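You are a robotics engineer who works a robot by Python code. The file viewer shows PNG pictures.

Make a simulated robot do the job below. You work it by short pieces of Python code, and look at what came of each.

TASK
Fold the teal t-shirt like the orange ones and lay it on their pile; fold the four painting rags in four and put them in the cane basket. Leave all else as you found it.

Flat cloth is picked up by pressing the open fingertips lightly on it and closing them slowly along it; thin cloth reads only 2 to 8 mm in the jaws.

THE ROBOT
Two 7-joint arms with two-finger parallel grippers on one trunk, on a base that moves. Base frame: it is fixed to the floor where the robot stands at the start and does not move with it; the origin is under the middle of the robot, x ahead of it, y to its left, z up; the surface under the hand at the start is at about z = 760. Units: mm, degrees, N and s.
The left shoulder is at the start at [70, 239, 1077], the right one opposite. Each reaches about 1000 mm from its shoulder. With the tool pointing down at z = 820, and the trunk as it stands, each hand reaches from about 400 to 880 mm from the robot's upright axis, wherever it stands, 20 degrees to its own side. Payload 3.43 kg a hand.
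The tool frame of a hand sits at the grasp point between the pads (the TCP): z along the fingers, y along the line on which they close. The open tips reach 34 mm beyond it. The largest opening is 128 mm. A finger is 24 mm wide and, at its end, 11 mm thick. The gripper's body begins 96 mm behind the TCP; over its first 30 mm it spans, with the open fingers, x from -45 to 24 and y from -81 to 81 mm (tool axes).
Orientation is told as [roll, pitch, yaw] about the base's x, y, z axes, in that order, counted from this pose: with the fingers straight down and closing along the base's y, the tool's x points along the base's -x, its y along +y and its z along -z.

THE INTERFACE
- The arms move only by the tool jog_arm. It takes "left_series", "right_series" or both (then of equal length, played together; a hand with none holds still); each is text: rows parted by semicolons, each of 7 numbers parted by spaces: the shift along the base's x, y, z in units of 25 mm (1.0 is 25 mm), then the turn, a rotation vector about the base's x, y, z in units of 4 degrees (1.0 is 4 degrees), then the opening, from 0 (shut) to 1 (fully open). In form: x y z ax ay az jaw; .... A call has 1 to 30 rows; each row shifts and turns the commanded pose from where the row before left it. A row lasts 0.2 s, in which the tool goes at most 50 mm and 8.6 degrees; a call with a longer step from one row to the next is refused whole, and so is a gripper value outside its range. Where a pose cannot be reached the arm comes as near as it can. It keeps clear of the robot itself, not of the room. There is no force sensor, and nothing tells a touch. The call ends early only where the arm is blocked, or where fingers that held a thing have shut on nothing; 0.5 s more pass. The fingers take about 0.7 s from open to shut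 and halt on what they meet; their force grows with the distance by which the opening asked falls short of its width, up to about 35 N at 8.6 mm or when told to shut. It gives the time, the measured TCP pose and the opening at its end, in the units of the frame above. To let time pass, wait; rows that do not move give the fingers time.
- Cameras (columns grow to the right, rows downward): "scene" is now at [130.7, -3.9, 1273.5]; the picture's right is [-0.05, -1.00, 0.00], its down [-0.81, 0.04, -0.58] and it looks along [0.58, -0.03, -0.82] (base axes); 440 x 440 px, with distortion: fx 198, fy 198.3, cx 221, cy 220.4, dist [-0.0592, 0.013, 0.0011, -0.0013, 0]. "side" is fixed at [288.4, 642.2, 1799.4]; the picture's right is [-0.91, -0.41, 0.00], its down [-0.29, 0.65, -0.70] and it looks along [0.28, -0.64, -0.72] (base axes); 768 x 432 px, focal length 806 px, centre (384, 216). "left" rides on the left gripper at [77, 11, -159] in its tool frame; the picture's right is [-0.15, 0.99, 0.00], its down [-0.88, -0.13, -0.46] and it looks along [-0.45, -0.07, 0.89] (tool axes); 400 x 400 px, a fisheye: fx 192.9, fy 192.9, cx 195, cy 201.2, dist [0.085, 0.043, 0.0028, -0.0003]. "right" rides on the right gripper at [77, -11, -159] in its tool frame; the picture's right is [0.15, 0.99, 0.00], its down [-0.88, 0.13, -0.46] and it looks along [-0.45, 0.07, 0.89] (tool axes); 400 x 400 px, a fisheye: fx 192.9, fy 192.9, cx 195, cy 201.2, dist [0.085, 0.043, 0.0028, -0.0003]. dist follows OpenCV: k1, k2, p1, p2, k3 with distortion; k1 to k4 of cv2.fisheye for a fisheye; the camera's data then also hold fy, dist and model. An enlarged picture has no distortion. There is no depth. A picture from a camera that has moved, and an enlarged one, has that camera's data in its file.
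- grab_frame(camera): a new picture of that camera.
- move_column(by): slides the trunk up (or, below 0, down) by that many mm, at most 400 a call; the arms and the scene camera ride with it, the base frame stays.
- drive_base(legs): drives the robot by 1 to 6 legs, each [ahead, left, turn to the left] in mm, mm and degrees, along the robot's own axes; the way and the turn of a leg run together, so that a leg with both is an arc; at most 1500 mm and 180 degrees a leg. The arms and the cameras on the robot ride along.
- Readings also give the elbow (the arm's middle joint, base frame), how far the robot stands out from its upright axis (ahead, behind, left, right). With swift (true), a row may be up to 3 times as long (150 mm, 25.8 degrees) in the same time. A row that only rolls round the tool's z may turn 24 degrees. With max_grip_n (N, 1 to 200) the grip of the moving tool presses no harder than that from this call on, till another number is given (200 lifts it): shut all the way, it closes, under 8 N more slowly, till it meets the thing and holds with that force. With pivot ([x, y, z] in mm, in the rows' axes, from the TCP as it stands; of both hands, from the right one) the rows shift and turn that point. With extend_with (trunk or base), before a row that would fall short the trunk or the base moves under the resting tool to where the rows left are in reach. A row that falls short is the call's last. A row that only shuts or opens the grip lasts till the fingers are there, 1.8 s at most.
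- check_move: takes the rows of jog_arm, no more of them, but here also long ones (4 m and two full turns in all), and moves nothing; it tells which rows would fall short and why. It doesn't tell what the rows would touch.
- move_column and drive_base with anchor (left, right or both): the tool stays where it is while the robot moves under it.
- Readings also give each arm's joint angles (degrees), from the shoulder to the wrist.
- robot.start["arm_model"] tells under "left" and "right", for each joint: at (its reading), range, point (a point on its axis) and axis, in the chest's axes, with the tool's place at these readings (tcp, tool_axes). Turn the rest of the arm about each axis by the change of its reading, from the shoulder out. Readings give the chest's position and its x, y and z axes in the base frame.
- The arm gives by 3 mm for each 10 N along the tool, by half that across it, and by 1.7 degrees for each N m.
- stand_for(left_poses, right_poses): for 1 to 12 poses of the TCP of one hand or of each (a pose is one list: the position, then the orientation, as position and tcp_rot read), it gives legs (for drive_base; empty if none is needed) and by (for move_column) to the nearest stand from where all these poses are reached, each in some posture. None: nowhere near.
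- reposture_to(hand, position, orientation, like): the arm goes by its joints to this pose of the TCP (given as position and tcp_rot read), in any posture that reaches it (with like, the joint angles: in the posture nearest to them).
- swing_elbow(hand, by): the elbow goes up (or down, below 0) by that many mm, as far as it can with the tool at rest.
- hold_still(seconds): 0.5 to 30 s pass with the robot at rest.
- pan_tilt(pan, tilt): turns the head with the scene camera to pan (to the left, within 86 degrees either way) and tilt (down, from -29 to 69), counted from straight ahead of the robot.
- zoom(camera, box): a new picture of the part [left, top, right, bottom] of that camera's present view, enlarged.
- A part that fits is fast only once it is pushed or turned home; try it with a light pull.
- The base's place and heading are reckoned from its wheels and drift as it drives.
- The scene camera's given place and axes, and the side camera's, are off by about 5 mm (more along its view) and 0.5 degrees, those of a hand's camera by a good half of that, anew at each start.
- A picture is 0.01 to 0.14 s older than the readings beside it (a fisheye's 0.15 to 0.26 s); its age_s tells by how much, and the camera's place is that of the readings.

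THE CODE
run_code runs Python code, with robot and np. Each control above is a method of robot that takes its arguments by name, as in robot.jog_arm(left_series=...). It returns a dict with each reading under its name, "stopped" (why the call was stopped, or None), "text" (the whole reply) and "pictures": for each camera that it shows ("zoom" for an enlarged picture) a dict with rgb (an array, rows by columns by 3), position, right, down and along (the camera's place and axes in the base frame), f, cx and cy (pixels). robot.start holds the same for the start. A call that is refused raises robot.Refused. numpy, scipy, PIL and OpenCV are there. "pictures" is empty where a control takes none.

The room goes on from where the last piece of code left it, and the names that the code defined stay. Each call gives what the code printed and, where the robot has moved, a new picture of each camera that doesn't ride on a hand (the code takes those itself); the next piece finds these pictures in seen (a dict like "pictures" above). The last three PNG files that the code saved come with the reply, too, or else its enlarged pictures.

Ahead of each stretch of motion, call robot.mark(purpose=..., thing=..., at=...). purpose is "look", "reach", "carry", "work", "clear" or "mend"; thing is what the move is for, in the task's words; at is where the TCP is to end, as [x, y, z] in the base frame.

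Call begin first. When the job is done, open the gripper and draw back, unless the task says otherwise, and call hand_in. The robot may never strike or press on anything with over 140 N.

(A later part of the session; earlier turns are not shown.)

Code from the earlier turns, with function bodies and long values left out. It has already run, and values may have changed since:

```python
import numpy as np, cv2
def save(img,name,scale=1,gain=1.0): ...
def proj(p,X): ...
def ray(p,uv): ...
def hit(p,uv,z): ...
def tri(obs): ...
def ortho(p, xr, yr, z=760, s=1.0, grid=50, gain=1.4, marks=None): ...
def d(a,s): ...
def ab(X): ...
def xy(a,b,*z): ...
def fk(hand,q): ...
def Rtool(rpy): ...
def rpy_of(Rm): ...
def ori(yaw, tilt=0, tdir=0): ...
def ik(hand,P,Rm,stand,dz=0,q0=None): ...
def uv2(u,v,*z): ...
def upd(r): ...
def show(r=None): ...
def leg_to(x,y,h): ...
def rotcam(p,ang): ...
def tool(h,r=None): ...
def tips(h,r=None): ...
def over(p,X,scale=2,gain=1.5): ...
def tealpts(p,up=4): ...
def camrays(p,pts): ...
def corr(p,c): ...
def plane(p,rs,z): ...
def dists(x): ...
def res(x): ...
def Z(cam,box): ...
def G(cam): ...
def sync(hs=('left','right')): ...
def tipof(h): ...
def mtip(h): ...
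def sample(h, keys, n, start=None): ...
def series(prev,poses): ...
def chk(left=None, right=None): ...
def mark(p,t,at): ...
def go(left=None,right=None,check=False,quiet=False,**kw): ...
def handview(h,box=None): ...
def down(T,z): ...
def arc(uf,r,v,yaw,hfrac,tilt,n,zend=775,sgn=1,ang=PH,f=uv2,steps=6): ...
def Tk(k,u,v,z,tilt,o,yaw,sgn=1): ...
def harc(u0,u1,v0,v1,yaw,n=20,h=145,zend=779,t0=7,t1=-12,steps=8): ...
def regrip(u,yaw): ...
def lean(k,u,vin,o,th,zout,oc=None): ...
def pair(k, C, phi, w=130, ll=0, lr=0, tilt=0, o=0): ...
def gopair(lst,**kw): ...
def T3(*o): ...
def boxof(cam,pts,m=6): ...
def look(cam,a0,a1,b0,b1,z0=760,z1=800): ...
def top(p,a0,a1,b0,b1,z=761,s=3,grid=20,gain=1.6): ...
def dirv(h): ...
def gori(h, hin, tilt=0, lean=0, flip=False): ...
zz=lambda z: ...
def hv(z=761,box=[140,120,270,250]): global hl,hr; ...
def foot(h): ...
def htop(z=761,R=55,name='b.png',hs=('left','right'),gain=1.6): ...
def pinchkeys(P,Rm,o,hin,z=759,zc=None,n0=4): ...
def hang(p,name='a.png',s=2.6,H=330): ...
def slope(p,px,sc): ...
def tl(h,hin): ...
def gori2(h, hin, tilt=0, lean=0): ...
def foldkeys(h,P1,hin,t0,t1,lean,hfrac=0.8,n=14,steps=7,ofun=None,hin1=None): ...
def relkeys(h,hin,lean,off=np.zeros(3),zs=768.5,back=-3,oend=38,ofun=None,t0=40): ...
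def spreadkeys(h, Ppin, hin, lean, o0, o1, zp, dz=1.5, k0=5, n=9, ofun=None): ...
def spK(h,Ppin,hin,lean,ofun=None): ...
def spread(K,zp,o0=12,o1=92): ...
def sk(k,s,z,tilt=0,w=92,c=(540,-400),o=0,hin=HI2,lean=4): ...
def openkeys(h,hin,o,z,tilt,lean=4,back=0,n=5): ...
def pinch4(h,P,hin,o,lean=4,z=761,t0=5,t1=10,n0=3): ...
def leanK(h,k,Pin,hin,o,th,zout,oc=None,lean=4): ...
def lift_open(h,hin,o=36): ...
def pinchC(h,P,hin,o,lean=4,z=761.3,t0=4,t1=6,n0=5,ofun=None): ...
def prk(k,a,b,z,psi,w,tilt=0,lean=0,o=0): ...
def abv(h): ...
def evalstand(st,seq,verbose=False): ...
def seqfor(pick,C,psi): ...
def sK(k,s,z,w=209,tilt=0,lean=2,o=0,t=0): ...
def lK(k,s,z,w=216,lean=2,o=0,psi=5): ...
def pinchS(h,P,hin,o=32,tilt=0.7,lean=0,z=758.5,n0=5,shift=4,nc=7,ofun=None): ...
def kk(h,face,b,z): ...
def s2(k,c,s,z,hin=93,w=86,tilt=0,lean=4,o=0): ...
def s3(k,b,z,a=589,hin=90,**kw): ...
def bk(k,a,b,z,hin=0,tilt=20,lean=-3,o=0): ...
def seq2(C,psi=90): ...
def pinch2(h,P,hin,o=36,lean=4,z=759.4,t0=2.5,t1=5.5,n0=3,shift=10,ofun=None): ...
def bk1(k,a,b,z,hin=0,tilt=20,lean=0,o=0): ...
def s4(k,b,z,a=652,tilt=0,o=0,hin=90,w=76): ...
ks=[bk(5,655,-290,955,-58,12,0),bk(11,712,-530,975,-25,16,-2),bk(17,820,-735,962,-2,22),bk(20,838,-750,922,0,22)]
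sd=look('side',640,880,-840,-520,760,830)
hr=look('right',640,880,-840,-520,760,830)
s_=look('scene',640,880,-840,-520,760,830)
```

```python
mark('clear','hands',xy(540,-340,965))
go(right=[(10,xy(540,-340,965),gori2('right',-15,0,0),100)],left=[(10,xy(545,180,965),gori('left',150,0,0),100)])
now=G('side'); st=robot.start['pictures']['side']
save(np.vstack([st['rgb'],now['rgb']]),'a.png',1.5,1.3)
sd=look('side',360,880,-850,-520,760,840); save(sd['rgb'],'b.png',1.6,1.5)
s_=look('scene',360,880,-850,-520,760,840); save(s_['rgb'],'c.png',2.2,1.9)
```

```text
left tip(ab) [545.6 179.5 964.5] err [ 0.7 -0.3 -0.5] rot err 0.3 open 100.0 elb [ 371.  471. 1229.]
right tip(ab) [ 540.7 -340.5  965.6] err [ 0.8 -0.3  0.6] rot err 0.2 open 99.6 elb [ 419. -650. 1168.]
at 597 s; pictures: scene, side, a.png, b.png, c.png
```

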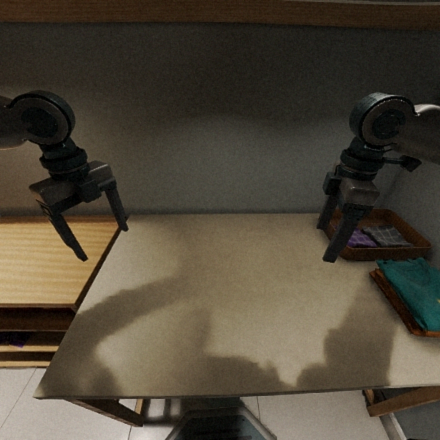

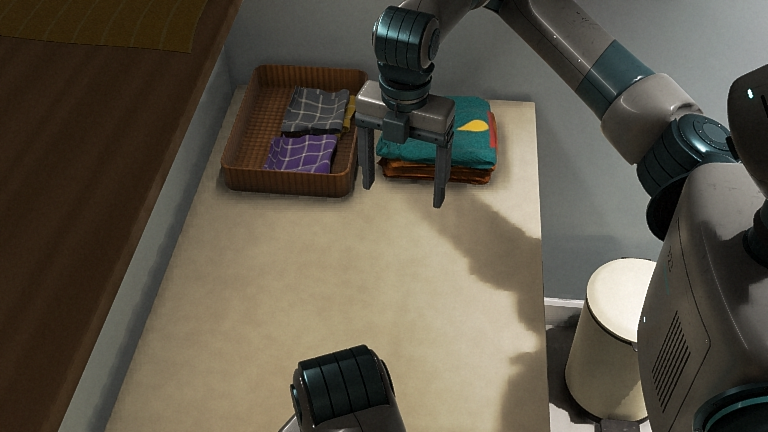

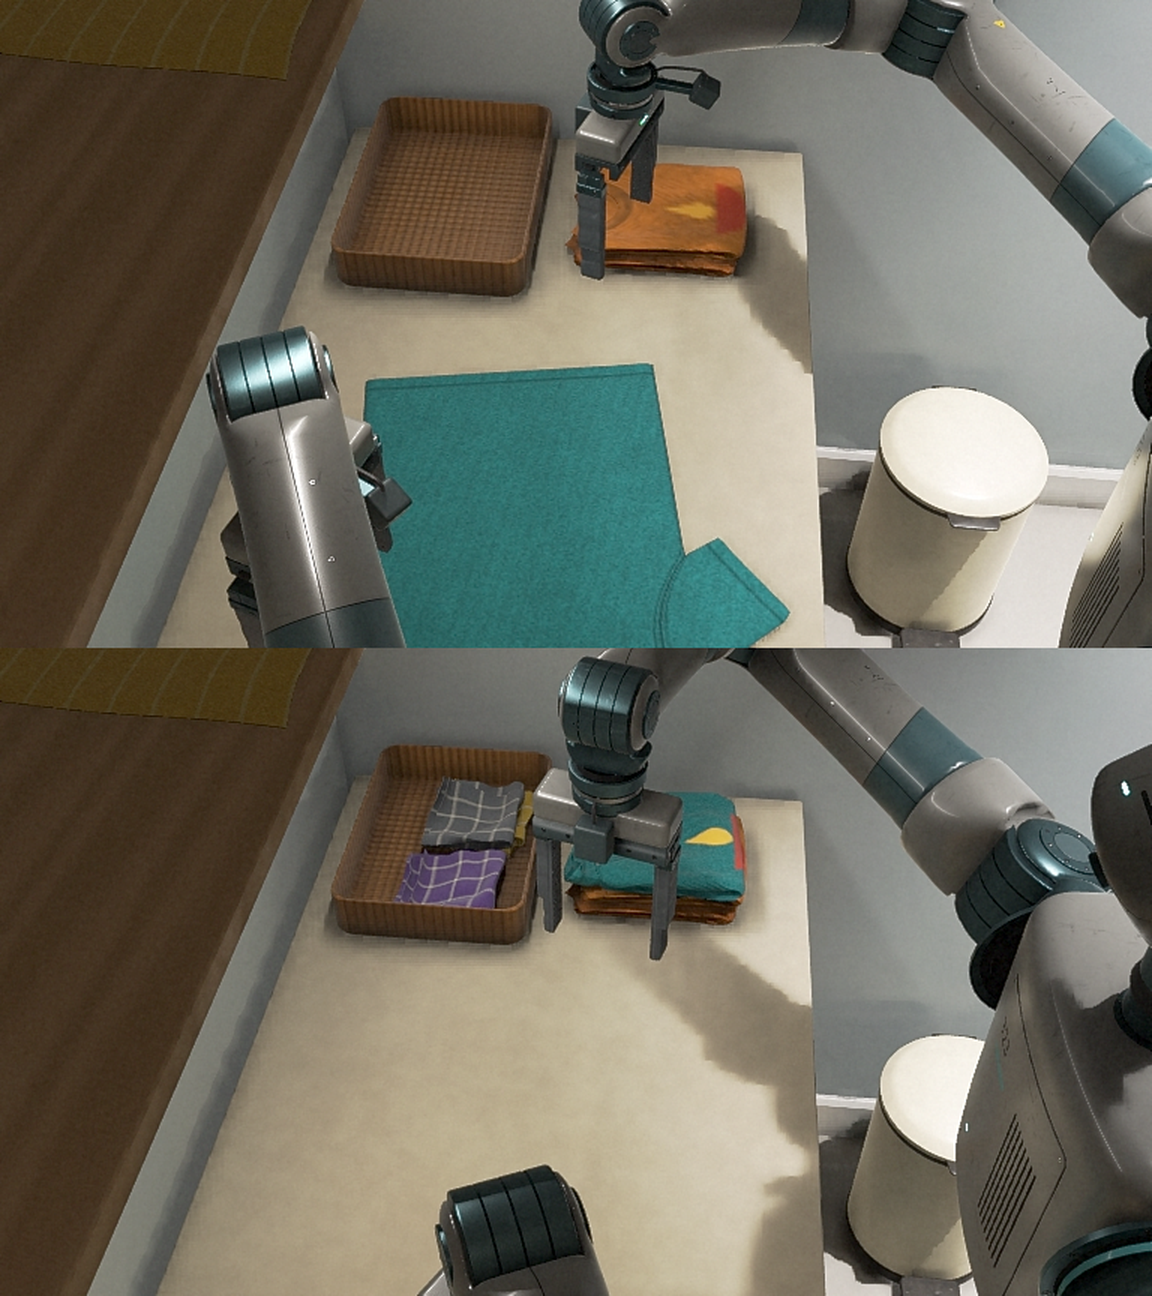

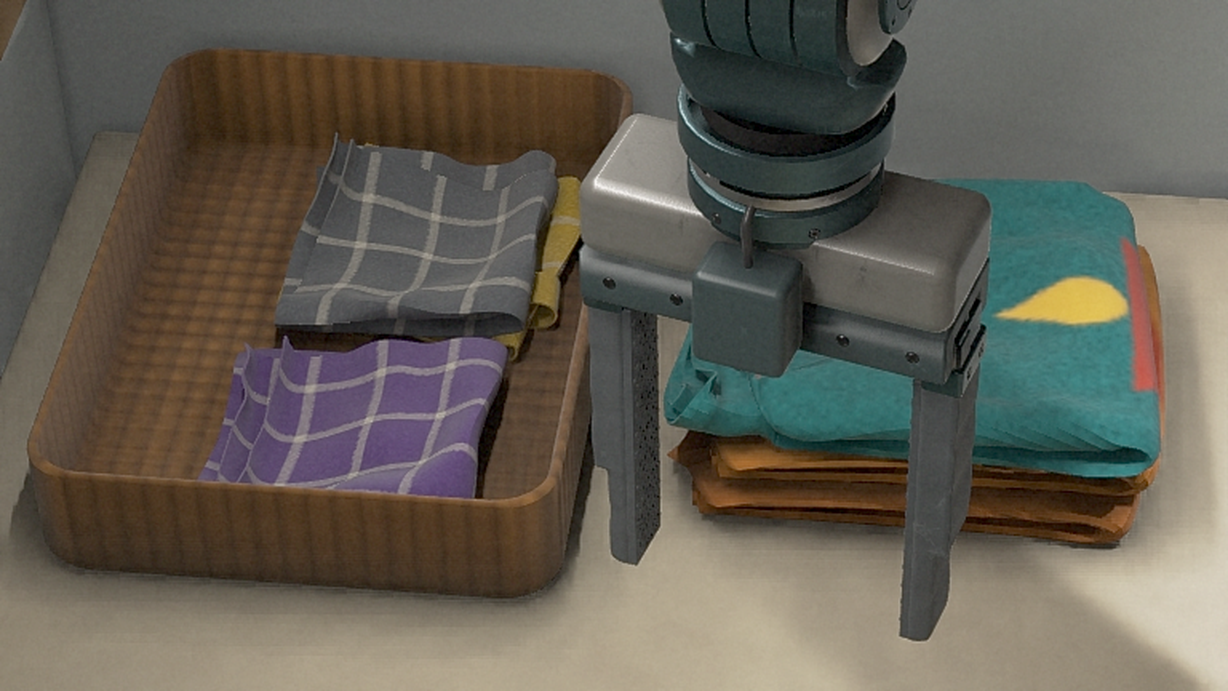

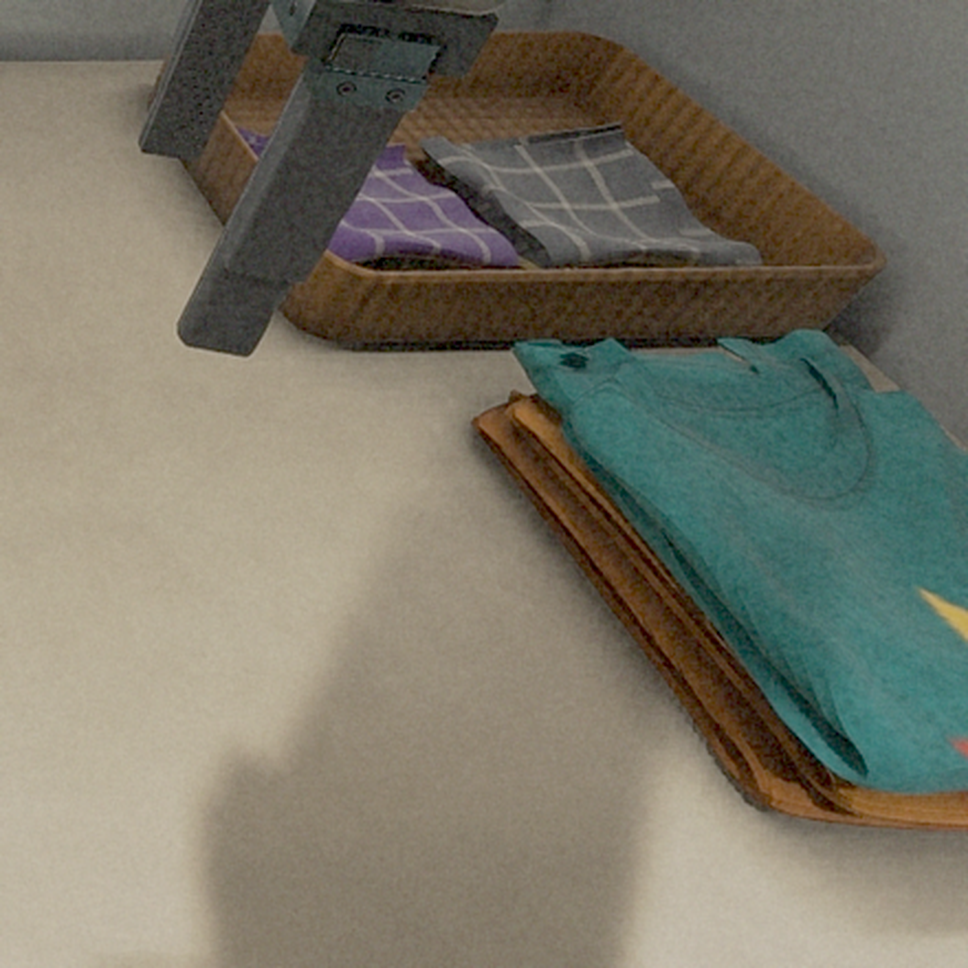

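Request:
hand_in()

```text
Handed in.
```

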